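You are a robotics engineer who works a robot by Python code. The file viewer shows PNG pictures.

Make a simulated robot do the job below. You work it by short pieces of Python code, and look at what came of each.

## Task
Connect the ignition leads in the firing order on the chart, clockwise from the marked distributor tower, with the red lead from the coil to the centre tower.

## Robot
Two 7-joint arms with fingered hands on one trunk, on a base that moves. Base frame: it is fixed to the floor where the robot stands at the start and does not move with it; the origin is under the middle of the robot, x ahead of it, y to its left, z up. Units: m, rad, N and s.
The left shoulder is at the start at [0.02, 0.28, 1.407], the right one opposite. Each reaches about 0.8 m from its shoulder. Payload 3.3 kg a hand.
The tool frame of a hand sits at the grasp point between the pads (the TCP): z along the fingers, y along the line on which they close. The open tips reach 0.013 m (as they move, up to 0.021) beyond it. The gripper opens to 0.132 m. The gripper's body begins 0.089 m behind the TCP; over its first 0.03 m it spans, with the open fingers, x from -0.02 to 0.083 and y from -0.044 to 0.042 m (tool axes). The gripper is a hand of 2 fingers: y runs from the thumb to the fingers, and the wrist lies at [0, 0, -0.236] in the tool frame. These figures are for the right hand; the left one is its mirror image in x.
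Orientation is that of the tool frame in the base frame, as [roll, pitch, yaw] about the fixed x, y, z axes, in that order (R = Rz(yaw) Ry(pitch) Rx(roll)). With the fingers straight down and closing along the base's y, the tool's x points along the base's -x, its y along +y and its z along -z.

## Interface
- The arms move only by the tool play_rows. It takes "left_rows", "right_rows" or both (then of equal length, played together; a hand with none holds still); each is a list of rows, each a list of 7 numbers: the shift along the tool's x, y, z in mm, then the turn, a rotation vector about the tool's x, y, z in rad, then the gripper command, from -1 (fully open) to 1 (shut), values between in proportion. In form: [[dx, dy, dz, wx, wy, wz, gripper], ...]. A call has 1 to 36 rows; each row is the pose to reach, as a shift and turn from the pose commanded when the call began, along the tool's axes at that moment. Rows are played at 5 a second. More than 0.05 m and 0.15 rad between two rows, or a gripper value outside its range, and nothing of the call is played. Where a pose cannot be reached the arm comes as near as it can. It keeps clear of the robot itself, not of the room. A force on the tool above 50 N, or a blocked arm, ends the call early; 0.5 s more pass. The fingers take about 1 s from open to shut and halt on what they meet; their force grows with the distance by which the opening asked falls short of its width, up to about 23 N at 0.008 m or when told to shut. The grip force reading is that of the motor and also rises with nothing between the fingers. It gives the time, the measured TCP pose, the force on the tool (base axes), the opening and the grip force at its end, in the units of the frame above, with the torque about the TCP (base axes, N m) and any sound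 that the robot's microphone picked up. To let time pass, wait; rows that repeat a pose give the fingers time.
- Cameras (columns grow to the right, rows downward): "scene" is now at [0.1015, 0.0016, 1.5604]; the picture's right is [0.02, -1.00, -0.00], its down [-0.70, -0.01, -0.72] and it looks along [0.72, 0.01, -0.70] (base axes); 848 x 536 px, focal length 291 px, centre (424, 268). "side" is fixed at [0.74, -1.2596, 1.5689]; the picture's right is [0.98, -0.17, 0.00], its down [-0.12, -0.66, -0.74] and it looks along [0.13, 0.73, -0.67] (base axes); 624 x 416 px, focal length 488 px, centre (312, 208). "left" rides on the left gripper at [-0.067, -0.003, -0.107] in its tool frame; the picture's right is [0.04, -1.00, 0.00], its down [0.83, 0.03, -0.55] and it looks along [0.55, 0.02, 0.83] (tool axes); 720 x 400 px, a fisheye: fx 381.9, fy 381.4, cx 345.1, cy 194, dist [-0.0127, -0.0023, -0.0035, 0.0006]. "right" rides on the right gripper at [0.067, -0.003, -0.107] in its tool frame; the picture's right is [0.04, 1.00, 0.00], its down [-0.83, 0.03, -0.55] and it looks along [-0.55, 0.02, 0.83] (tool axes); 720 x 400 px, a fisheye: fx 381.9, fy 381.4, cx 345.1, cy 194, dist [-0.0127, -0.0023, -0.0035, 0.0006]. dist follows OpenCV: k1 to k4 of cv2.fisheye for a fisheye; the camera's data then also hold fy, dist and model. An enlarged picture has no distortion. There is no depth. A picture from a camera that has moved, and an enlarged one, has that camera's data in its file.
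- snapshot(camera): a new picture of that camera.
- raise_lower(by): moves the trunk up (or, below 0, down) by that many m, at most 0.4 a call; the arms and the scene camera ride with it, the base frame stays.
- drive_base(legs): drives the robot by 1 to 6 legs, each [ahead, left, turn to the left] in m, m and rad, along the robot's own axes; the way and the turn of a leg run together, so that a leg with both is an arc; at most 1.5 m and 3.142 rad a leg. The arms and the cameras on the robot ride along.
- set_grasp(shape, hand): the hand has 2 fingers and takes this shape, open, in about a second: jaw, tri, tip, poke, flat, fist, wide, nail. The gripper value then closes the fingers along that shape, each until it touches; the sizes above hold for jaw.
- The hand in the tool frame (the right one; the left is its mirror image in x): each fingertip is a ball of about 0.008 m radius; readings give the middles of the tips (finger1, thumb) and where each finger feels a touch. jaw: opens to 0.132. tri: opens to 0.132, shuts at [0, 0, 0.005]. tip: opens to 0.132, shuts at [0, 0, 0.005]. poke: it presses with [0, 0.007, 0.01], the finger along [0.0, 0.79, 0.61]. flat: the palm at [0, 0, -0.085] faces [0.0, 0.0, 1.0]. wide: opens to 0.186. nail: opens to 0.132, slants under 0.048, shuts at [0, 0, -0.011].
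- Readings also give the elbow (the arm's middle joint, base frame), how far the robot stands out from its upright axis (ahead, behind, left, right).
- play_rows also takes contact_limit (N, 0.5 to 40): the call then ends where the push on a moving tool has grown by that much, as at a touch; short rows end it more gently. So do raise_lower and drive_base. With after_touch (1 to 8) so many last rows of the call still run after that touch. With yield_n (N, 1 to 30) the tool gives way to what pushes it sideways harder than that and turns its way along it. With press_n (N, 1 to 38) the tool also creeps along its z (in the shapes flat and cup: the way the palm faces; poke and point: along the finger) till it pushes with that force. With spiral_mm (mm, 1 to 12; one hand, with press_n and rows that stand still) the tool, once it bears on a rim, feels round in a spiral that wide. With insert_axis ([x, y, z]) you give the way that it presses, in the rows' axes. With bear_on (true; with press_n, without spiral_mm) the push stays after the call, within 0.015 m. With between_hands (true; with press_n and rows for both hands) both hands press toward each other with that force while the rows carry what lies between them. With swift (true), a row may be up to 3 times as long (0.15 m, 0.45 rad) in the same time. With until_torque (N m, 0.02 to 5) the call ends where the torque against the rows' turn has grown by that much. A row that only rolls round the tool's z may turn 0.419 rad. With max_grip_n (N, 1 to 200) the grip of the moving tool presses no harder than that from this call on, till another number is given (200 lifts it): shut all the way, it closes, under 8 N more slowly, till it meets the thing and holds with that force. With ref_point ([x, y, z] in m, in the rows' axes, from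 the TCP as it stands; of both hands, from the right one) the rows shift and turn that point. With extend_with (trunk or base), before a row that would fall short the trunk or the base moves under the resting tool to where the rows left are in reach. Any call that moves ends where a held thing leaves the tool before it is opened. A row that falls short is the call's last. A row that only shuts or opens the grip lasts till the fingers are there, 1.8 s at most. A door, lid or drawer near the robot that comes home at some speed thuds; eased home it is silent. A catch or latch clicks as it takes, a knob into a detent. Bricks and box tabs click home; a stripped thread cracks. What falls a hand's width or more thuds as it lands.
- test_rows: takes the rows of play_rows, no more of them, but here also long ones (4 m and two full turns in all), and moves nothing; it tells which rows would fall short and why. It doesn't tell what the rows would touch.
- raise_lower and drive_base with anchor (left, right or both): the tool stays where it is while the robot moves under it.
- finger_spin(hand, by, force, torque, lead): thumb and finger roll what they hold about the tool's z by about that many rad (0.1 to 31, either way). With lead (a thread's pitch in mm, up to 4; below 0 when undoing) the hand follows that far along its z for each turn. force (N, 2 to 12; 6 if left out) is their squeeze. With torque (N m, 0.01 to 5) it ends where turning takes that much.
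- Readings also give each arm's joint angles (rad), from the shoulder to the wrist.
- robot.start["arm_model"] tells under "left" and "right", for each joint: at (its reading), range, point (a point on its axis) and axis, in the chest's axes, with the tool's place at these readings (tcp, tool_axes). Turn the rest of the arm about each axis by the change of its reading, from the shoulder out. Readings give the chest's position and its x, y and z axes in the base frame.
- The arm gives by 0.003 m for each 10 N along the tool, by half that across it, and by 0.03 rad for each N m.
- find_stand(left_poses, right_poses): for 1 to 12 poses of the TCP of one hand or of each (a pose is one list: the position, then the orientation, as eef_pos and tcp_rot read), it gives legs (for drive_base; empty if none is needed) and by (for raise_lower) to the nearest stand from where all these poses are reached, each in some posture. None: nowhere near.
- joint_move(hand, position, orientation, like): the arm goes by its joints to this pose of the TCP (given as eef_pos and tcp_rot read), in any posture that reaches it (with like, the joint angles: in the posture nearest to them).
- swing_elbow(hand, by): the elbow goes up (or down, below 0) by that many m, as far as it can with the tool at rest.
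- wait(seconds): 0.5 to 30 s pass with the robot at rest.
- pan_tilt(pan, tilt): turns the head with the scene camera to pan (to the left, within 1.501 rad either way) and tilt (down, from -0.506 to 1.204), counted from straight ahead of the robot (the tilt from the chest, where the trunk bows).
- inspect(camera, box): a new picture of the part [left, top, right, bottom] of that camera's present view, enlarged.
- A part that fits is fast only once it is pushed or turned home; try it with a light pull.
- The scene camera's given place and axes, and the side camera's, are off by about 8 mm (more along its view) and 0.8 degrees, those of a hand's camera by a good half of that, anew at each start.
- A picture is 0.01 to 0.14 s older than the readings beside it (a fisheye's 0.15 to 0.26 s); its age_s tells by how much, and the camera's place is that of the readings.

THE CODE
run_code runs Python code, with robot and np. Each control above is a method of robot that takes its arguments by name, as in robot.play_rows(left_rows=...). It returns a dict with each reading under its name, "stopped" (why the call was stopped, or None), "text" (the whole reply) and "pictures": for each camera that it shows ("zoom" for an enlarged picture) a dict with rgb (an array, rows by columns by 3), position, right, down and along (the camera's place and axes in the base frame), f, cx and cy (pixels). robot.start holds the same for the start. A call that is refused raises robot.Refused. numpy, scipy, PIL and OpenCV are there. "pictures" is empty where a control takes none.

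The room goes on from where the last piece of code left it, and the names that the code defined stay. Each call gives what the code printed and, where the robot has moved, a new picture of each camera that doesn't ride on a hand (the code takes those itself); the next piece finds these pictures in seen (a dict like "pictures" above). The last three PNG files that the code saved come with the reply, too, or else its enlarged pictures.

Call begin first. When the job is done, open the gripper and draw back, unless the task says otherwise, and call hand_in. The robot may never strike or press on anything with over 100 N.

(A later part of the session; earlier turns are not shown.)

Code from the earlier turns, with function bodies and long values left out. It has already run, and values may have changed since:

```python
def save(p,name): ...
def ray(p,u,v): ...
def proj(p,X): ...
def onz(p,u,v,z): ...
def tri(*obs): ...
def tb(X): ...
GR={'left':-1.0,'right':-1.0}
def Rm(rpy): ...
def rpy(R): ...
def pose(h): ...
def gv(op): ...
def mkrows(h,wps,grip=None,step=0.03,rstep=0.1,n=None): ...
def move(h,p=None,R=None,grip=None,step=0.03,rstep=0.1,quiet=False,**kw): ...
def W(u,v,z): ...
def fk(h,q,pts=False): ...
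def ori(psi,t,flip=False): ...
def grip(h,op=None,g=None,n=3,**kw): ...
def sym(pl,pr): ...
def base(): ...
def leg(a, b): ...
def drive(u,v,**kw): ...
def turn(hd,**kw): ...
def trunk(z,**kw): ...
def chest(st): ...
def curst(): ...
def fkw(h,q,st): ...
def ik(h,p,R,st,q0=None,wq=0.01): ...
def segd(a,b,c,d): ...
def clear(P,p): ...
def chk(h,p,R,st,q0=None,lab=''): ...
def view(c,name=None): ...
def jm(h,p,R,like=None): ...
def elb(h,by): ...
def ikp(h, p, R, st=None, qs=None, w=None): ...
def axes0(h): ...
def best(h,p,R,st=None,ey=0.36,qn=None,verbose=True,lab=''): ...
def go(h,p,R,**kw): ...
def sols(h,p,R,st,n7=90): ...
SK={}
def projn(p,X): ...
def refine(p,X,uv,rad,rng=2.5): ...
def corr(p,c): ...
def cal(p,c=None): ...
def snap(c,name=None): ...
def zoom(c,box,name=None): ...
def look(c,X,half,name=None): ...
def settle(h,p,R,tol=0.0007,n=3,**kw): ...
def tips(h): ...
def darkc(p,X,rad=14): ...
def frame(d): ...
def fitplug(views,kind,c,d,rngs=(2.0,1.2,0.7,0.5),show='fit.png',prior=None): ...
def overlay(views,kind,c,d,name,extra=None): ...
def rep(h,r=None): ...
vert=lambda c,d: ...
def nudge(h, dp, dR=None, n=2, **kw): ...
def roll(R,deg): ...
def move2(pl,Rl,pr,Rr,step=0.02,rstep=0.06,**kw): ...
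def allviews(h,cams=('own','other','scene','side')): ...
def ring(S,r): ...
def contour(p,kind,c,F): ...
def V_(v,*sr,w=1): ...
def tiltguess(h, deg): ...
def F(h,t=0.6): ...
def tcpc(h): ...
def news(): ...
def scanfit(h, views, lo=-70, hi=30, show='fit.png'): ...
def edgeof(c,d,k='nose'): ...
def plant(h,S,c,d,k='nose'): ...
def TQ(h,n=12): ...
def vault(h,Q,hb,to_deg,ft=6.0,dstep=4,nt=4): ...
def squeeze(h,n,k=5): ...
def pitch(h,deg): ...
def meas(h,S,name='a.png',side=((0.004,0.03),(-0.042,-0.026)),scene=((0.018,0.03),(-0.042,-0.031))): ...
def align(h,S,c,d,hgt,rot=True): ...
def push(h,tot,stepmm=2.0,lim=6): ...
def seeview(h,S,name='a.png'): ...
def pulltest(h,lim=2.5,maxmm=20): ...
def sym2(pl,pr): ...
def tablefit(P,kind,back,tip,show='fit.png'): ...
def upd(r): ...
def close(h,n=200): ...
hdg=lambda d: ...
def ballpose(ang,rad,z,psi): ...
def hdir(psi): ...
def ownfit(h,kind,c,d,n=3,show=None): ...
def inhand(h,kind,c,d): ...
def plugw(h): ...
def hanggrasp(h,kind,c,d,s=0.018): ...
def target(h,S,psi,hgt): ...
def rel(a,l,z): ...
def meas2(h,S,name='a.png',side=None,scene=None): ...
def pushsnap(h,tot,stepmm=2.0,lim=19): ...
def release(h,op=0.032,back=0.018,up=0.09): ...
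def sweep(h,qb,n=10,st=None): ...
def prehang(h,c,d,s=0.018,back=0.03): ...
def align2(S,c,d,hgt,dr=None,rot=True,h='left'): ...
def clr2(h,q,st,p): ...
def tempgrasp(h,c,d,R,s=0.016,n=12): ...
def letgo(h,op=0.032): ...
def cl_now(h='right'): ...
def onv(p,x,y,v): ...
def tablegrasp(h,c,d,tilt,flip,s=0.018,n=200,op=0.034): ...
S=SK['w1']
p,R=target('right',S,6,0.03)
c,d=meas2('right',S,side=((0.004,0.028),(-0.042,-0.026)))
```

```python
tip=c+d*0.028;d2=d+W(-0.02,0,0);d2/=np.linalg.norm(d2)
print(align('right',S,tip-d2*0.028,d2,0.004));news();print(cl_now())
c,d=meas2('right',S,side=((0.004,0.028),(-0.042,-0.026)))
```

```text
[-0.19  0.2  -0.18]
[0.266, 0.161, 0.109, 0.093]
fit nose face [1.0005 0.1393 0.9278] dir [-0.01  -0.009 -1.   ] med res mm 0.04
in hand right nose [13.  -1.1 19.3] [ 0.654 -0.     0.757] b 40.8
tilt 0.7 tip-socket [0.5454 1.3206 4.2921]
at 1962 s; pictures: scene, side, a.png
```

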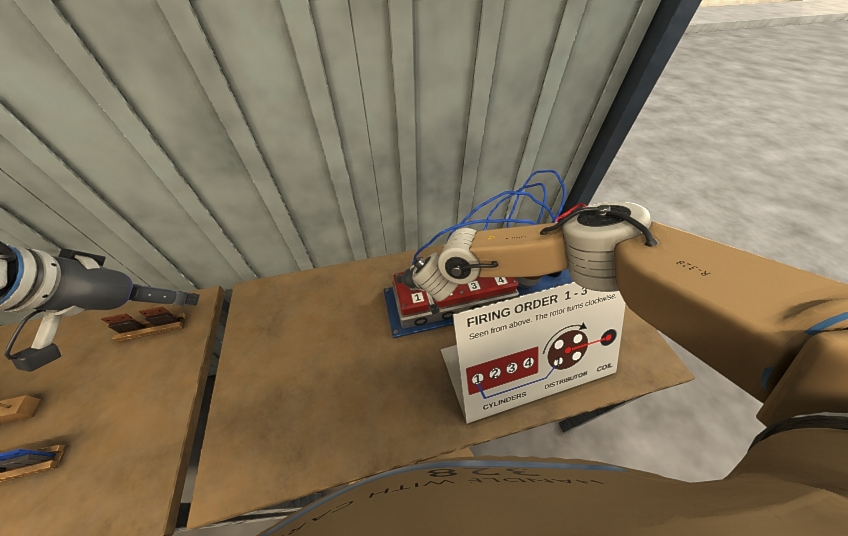

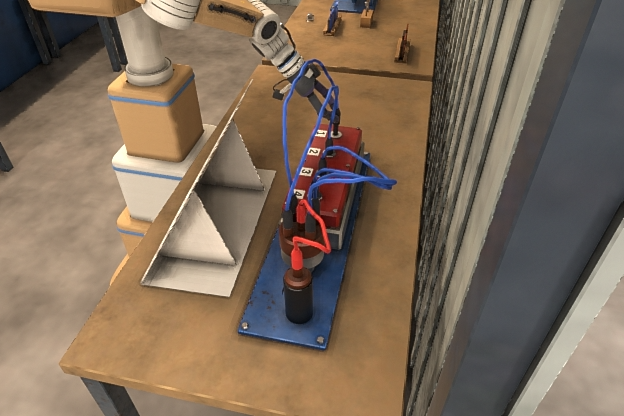

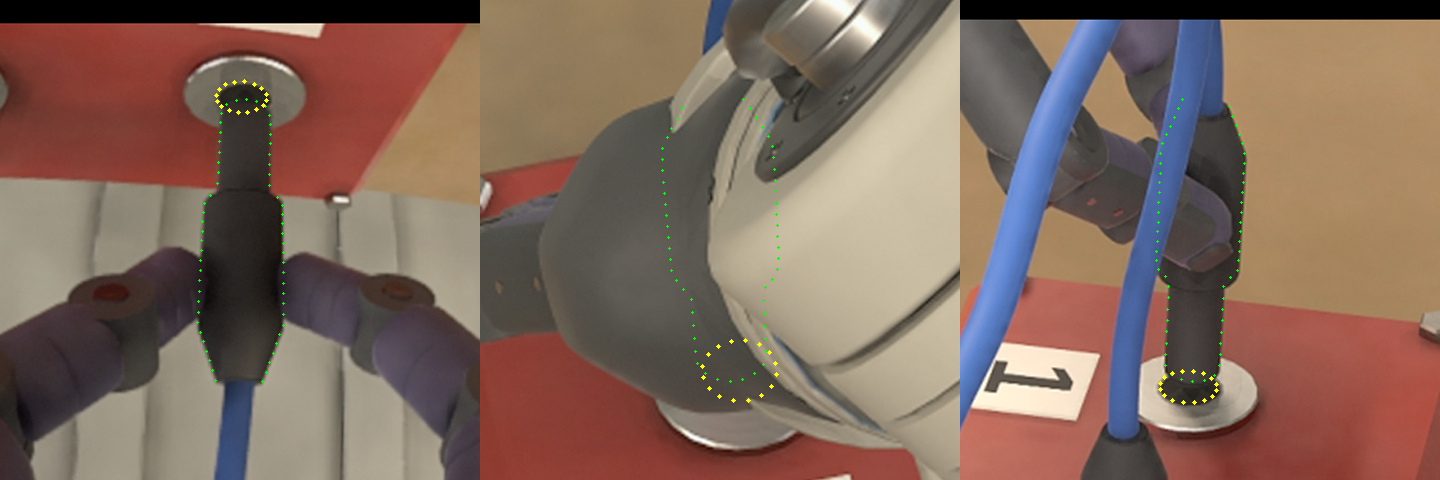

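```python
nudge('right',W(-0.0003,-0.0005,0),n=2);F('right')
sn=pushsnap('right',14,2.0,5)
f=F('right');print(f)
if f[2]<4.5:
    sn=pushsnap('right',10,2.0,12)
    f=F('right');nudge('right',W(np.clip(f[0]*0.0005,-0.001,0.001),0,0),n=2)
    sn=pushsnap('right',20,2.0,19)
print(sn,cl_now())
VV=seeview('right',S)
```

```text
cmd 2.0 moved [ 1.6 -1.4 -0.8] F [ 0.16 -0.01 -0.01] gf 22.7 None
cmd 4.0 moved [ 0.4 -0.8 -4.1] F [ 0.43  0.17 -0.32] gf 23.3 None
cmd 6.0 moved [-1.7 -1.5 -6.1] F [ 0.29 -0.04 -0.27] gf 23.3 None
cmd 8.0 moved [-0.3 -0.4 -8.5] F [ 0.42 -0.76 -0.05] gf 22.8 None
cmd 10.0 moved [-0.8 -0.5 -9.5] F [ 0.01 -0.44  0.16] gf 23.5 None
cmd 12.0 moved [ -0.5  -1.1 -11.5] F [ 0.32 -0.09 -0.65] gf 22.9 None
cmd 14.0 moved [ -0.2  -1.5 -13.4] F [-0.01 -0.07  0.8 ] gf 22.8 None
[-0.01 -0.21  0.75]
cmd 2.0 moved [-0.7  0.2 -0.9] F [-0.11 -0.02  3.33] gf 23.8 None
cmd 4.0 moved [ 0.3  0.1 -3.4] F [-0.43 -0.07  5.22] gf 23.1 None
cmd 6.0 moved [ 0.5 -0.3 -5.8] F [-0.   -0.15  3.26] gf 23.0 None
cmd 8.0 moved [ 0.4  1.1 -7.3] F [0.12 0.43 2.95] gf 22.7 None
cmd 10.0 moved [ 0.2 -0.3 -8.6] F [-0.15 -0.02  5.76] gf 23.0 None
cmd 2.0 moved [-0.2  0.5 -0.5] F [-1.35 -1.44  8.71] gf 22.9 None
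cmd 4.0 moved [-0.   0.4 -1.5] F [-0.89 -0.4  10.84] gf 23.0 None
cmd 6.0 moved [-0.2  0.2 -2.8] F [-2.09 -0.88 13.77] gf 23.7 None
cmd 8.0 moved [-0.9  0.4 -4.3] F [-0.79 -0.87 10.2 ] gf 23.2 None
cmd 10.0 moved [-1.5  0.1 -6.3] F [-2.44 -1.5  12.7 ] gf 22.8 None
cmd 12.0 moved [-1.2  0.2 -9.8] F [-0.21 -0.5   9.9 ] gf 22.5 None
   NEWS (1987.0, 'heard: snap')
True [0.251, 0.127, 0.078, 0.071]
at 1987 s; pictures: scene, side, a.png
```

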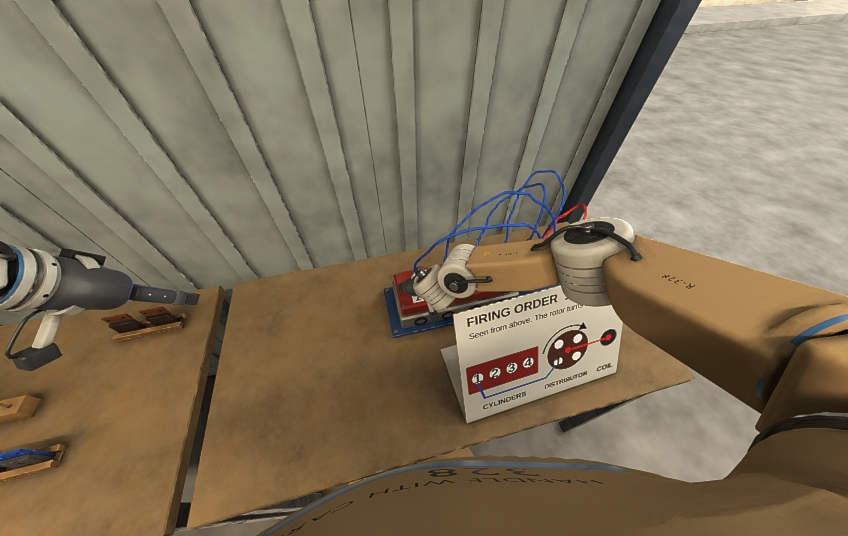

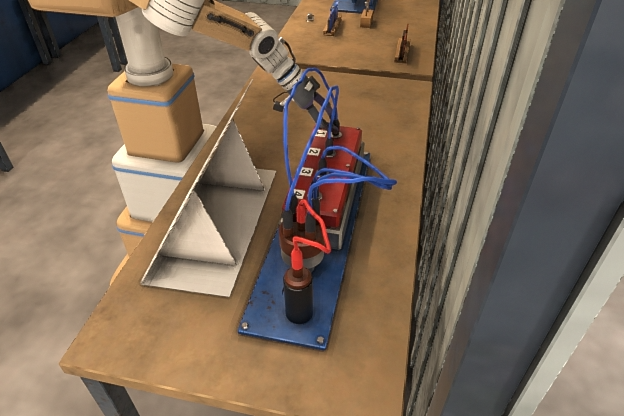

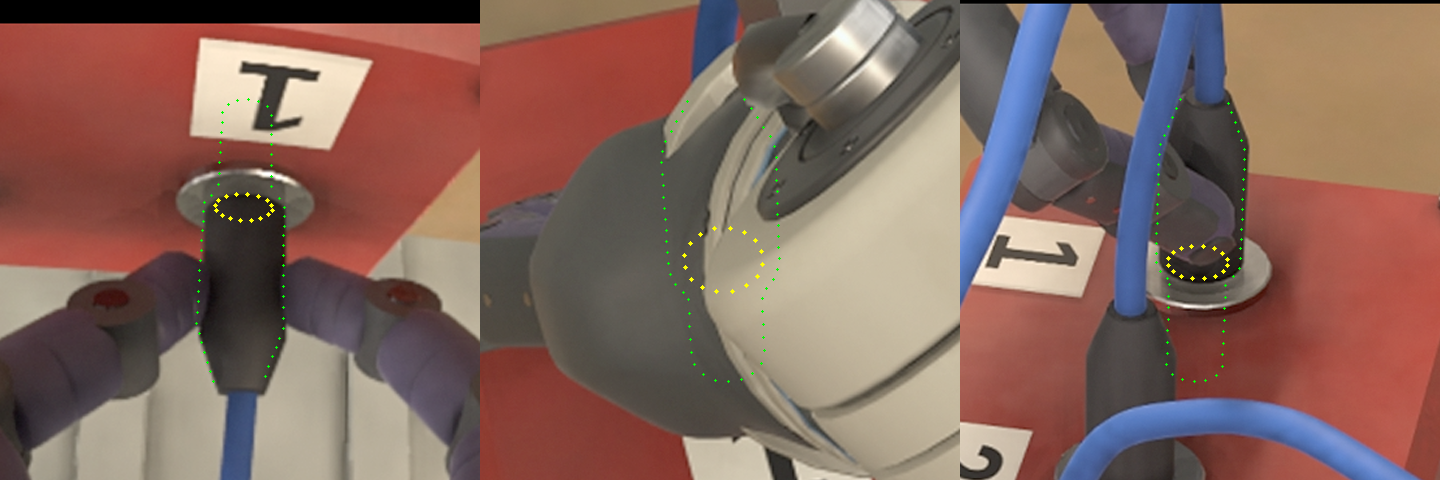

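```python
pushsnap('right',3,1.5,15)
pulltest('right')
letgo('right',0.029)
for dp in (W(-0.018,0.0,0.022),W(-0.018,0.004,0.018),W(-0.004,0.10,0.04),W(0.0,0.03,0.12)):
    r=nudge('right',dp,n=5,contact_limit=3);print(r['stopped'],'cam',tb(snap('right')['position']),cl_now())
rep('right');news()
```

```text
cmd 1.5 moved [ 0.4 -0.  -1.4] F [-2.07 -0.69 11.04] gf 23.1 None
cmd 3.0 moved [ 0.6  0.  -1.2] F [-2.29 -1.38 12.95] gf 23.4 None
  pull [ 1.1  1.1 -0.6] F [-2.68 -0.4   7.63]
  pull [-0.9 -0.7  1.2] F [-1.28  1.21 -4.23]
  back [-0.76  0.44  0.47]
None cam [0.861  0.1214 0.9806] [0.259, 0.147, 0.092, 0.07]
None cam [0.8436 0.1264 0.9985] [0.263, 0.164, 0.11, 0.071]
None cam [0.8399 0.2253 1.0372] [0.263, 0.218, 0.193, 0.158]
None cam [0.8378 0.2571 1.1604] [0.309, 0.309, 0.31, 0.234]
right t 2009.4 tb [0.9553 0.2725 1.1175] z_t [ 0.64  0.06 -0.76] F [-0.1 -0.1  0.1] op 0.0288 gf 0.1 elb [0.739 0.045 1.328] q [ 1.29 -0.18 -1.28  1.19 -1.42 -1.03  1.02] STOP: None
at 2009 s; pictures: scene, side
```

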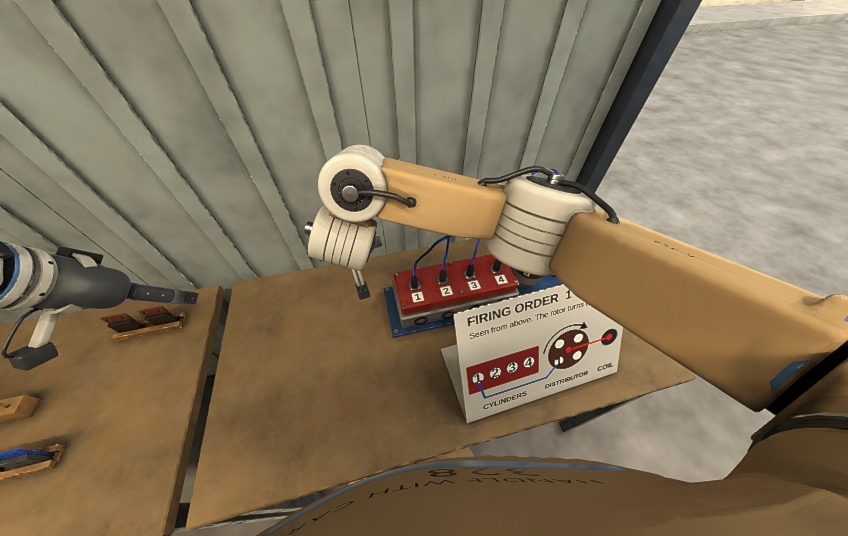

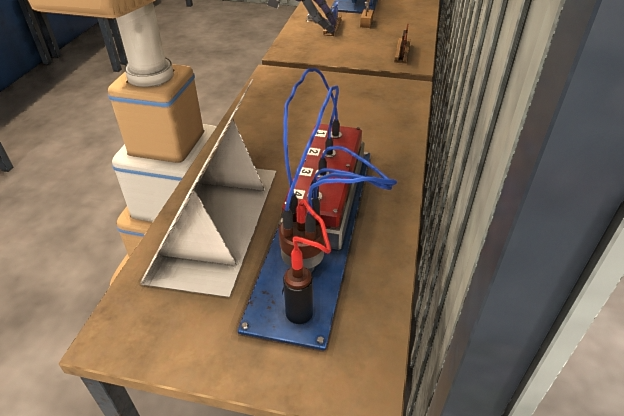

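```python
move('right',W(0.92,0.20,1.26),ori(15,55,False),contact_limit=5);news()
drive(0.33,0.245)
move2(rel(0.42,0.40,1.22),ori(-15,35,True),rel(0.42,-0.36,1.27),ori(15,55,False));news()
drive(0.33,-0.10);drive(0.42,-0.10)
upd(robot.pan_tilt(pan=0.0,tilt=0.8))
upd(robot.wait(seconds=3));rep('left');rep('right');news()
a=look('scene',W(1.0,-0.10,1.0),80,'a.png');b=look('scene',W(1.0,-0.25,0.94),32,'b.png');c_=look('scene',W(1.0,0.02,0.91),42,'c.png')
```

```text
right t 2016.4 tb [0.9222 0.2002 1.2591] z_t [ 0.79  0.22 -0.58] F [ 1.  -0.6  0.2] op 0.0288 gf 0.1 elb [ 0.734 -0.04   1.519] q [ 2.03  0.11 -1.8   2.07 -1.33 -0.64  1.73] STOP: None
base [0.331  0.2437 0.1457] stop None
left t 2021.4 tb [0.7486 0.6437 1.2209] z_t [ 0.55 -0.15 -0.82] F [ 0.5 -0.4 -0.5] op 0.0281 gf 0.1 elb [0.423 0.808 1.422] q [ 1.87  1.4  -1.56  2.13 -1.25 -0.08  0.48] STOP: None
right t 2021.4 tb [ 0.749  -0.1168  1.2713] z_t [ 0.79  0.22 -0.57] F [-0.9 -0.5 -1.1] op 0.029 gf 0.1 elb [ 0.379 -0.329  1.406] q [ 2.73  1.58 -2.41  2.43 -0.98 -0.3   0.53] STOP: None
base [ 0.3281 -0.0979 -0.198 ] stop None
base [ 0.4201 -0.0958  0.1457] stop None
left t 2029.6 tb [0.8418 0.3041 1.2194] z_t [ 0.55 -0.15 -0.82] F [0.2 0.4 0.2] op 0.0281 gf 0.1 elb [0.515 0.467 1.421] q [ 1.87  1.4  -1.56  2.13 -1.25 -0.08  0.48] STOP: None
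   >> left_mean force: [-0.1, 0.01, -0.07]
right t 2029.6 tb [ 0.842  -0.4558  1.2701] z_t [ 0.79  0.21 -0.58] F [ 0.  -0.1 -0.4] op 0.029 gf 0.0 elb [ 0.473 -0.668  1.406] q [ 2.72  1.58 -2.41  2.44 -0.98 -0.3   0.54] STOP: None
   >> right_mean force: [0.07, -0.05, 0.04]
at 2030 s; pictures: scene, side, a.png, b.png, c.png
```

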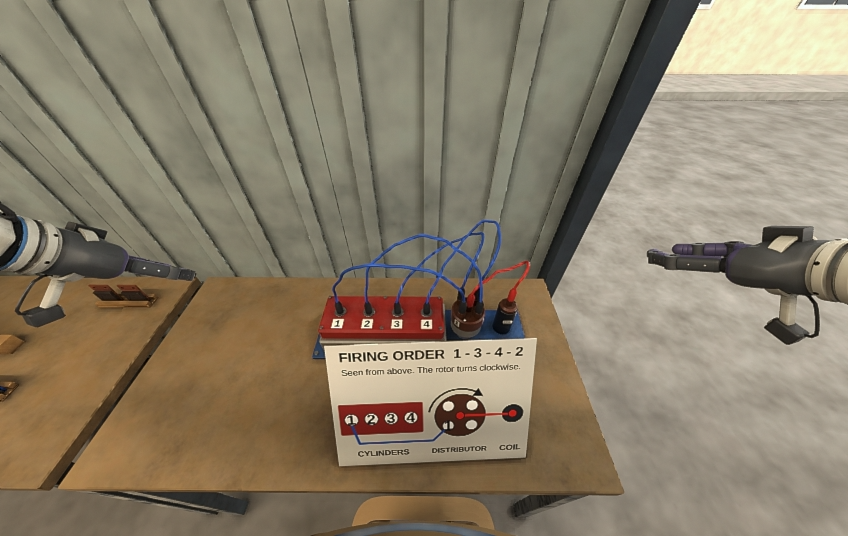

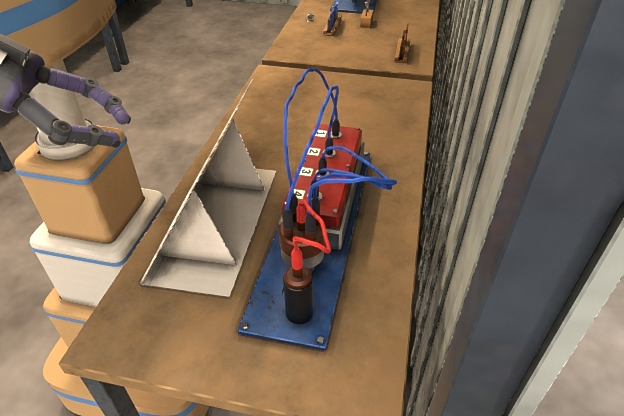

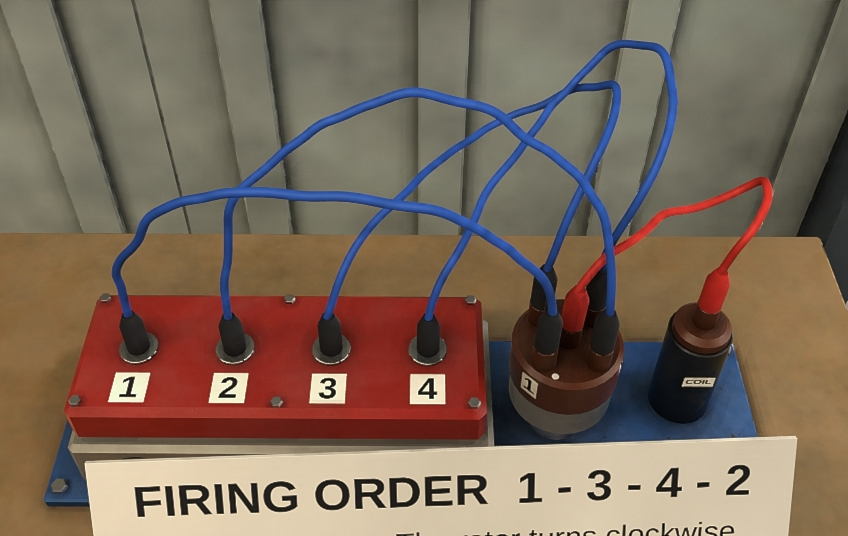

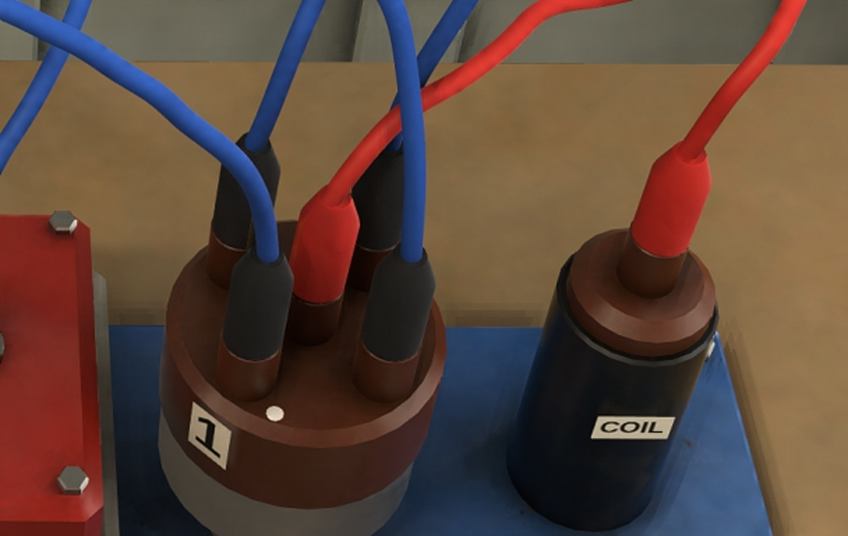

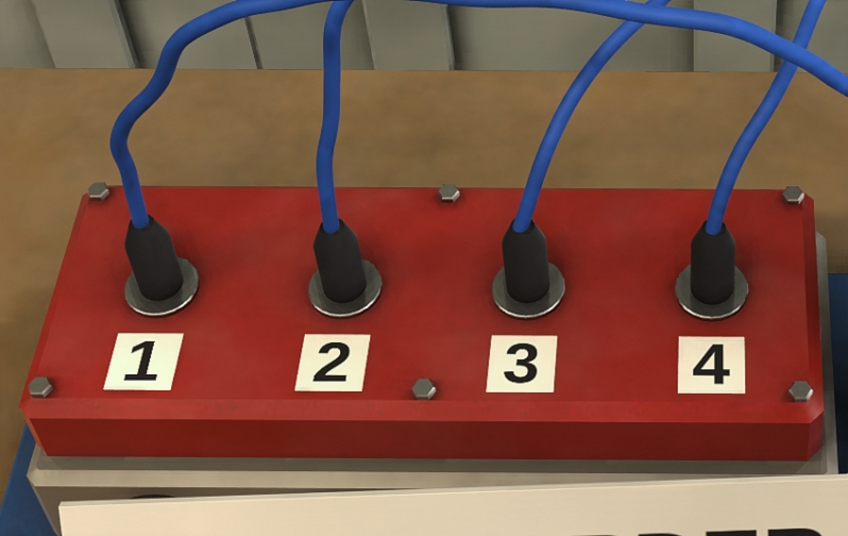

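```python
s=snap('scene')
for nm,px,z,o in (('TL',(324,345),1.03,(0.8454,0.0963)),('TR',(536,338),1.03,(0.8437,-0.3295)),('BL',(339,466),0.782,(0.6879,0.0925)),('BR',(526,457),0.782,(0.6903,-0.332))):
    X=tb(onz(s,*px,z));print(nm,X.round(3),'shift cm %.1f'%(100*np.hypot(X[0]-o[0],X[1]-o[1])))
drive(0.18,-0.10)
GR['left']=GR['right']=-1.0
upd(robot.play_rows(left_rows=[[0,0,0,0,0,0,-1.0]]*6,right_rows=[[0,0,0,0,0,0,-1.0]]*6))
upd(robot.wait(seconds=5));rep('left');rep('right');news()
a=zoom('side',[255,190,375,290],'a.png');b=zoom('side',[285,110,395,205],'b.png')
```

```text
TL [0.82  0.103 1.03 ] shift cm 2.7
TR [ 0.842 -0.327  1.03 ] shift cm 0.3
BL [0.66  0.09  0.782] shift cm 2.8
BR [ 0.684 -0.332  0.782] shift cm 0.6
base [ 0.1795 -0.0993  0.3176] stop None
left t 2038.8 tb [0.598  0.3003 1.2191] z_t [ 0.56 -0.15 -0.82] F [-0.3  0.1 -0.8] op 0.1309 gf 0.0 elb [0.274 0.462 1.424] q [ 1.87  1.4  -1.56  2.13 -1.25 -0.08  0.48] STOP: None
   >> left_mean force: [-0.05, 0.03, 0.01]
right t 2038.8 tb [ 0.6041 -0.4588  1.2702] z_t [ 0.79  0.22 -0.58] F [ 0.2  0.4 -0.2] op 0.1307 gf 0.0 elb [ 0.228 -0.673  1.404] q [ 2.72  1.58 -2.41  2.44 -0.98 -0.3   0.54] STOP: None
   >> right_mean force: [0.02, -0.07, 0.05]
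at 2039 s; pictures: scene, side, a.png, b.png
```

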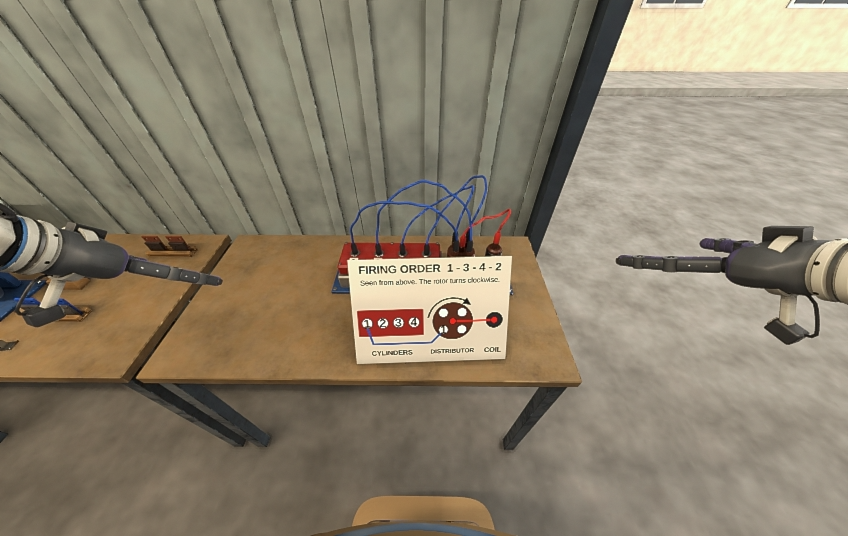

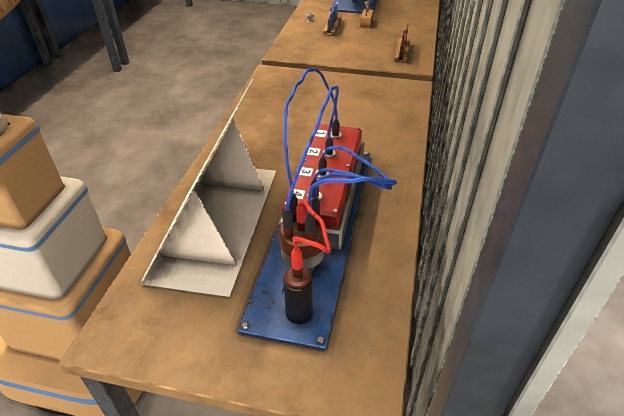

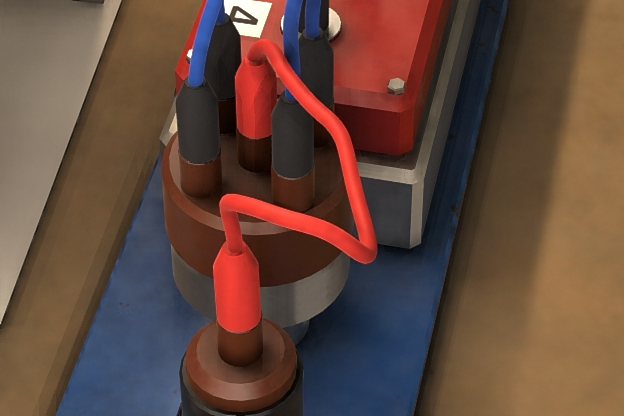

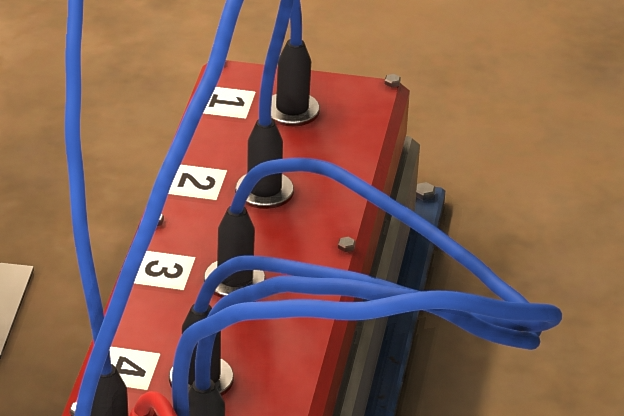

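Request:
hand_in()

```text
Handed in.
```

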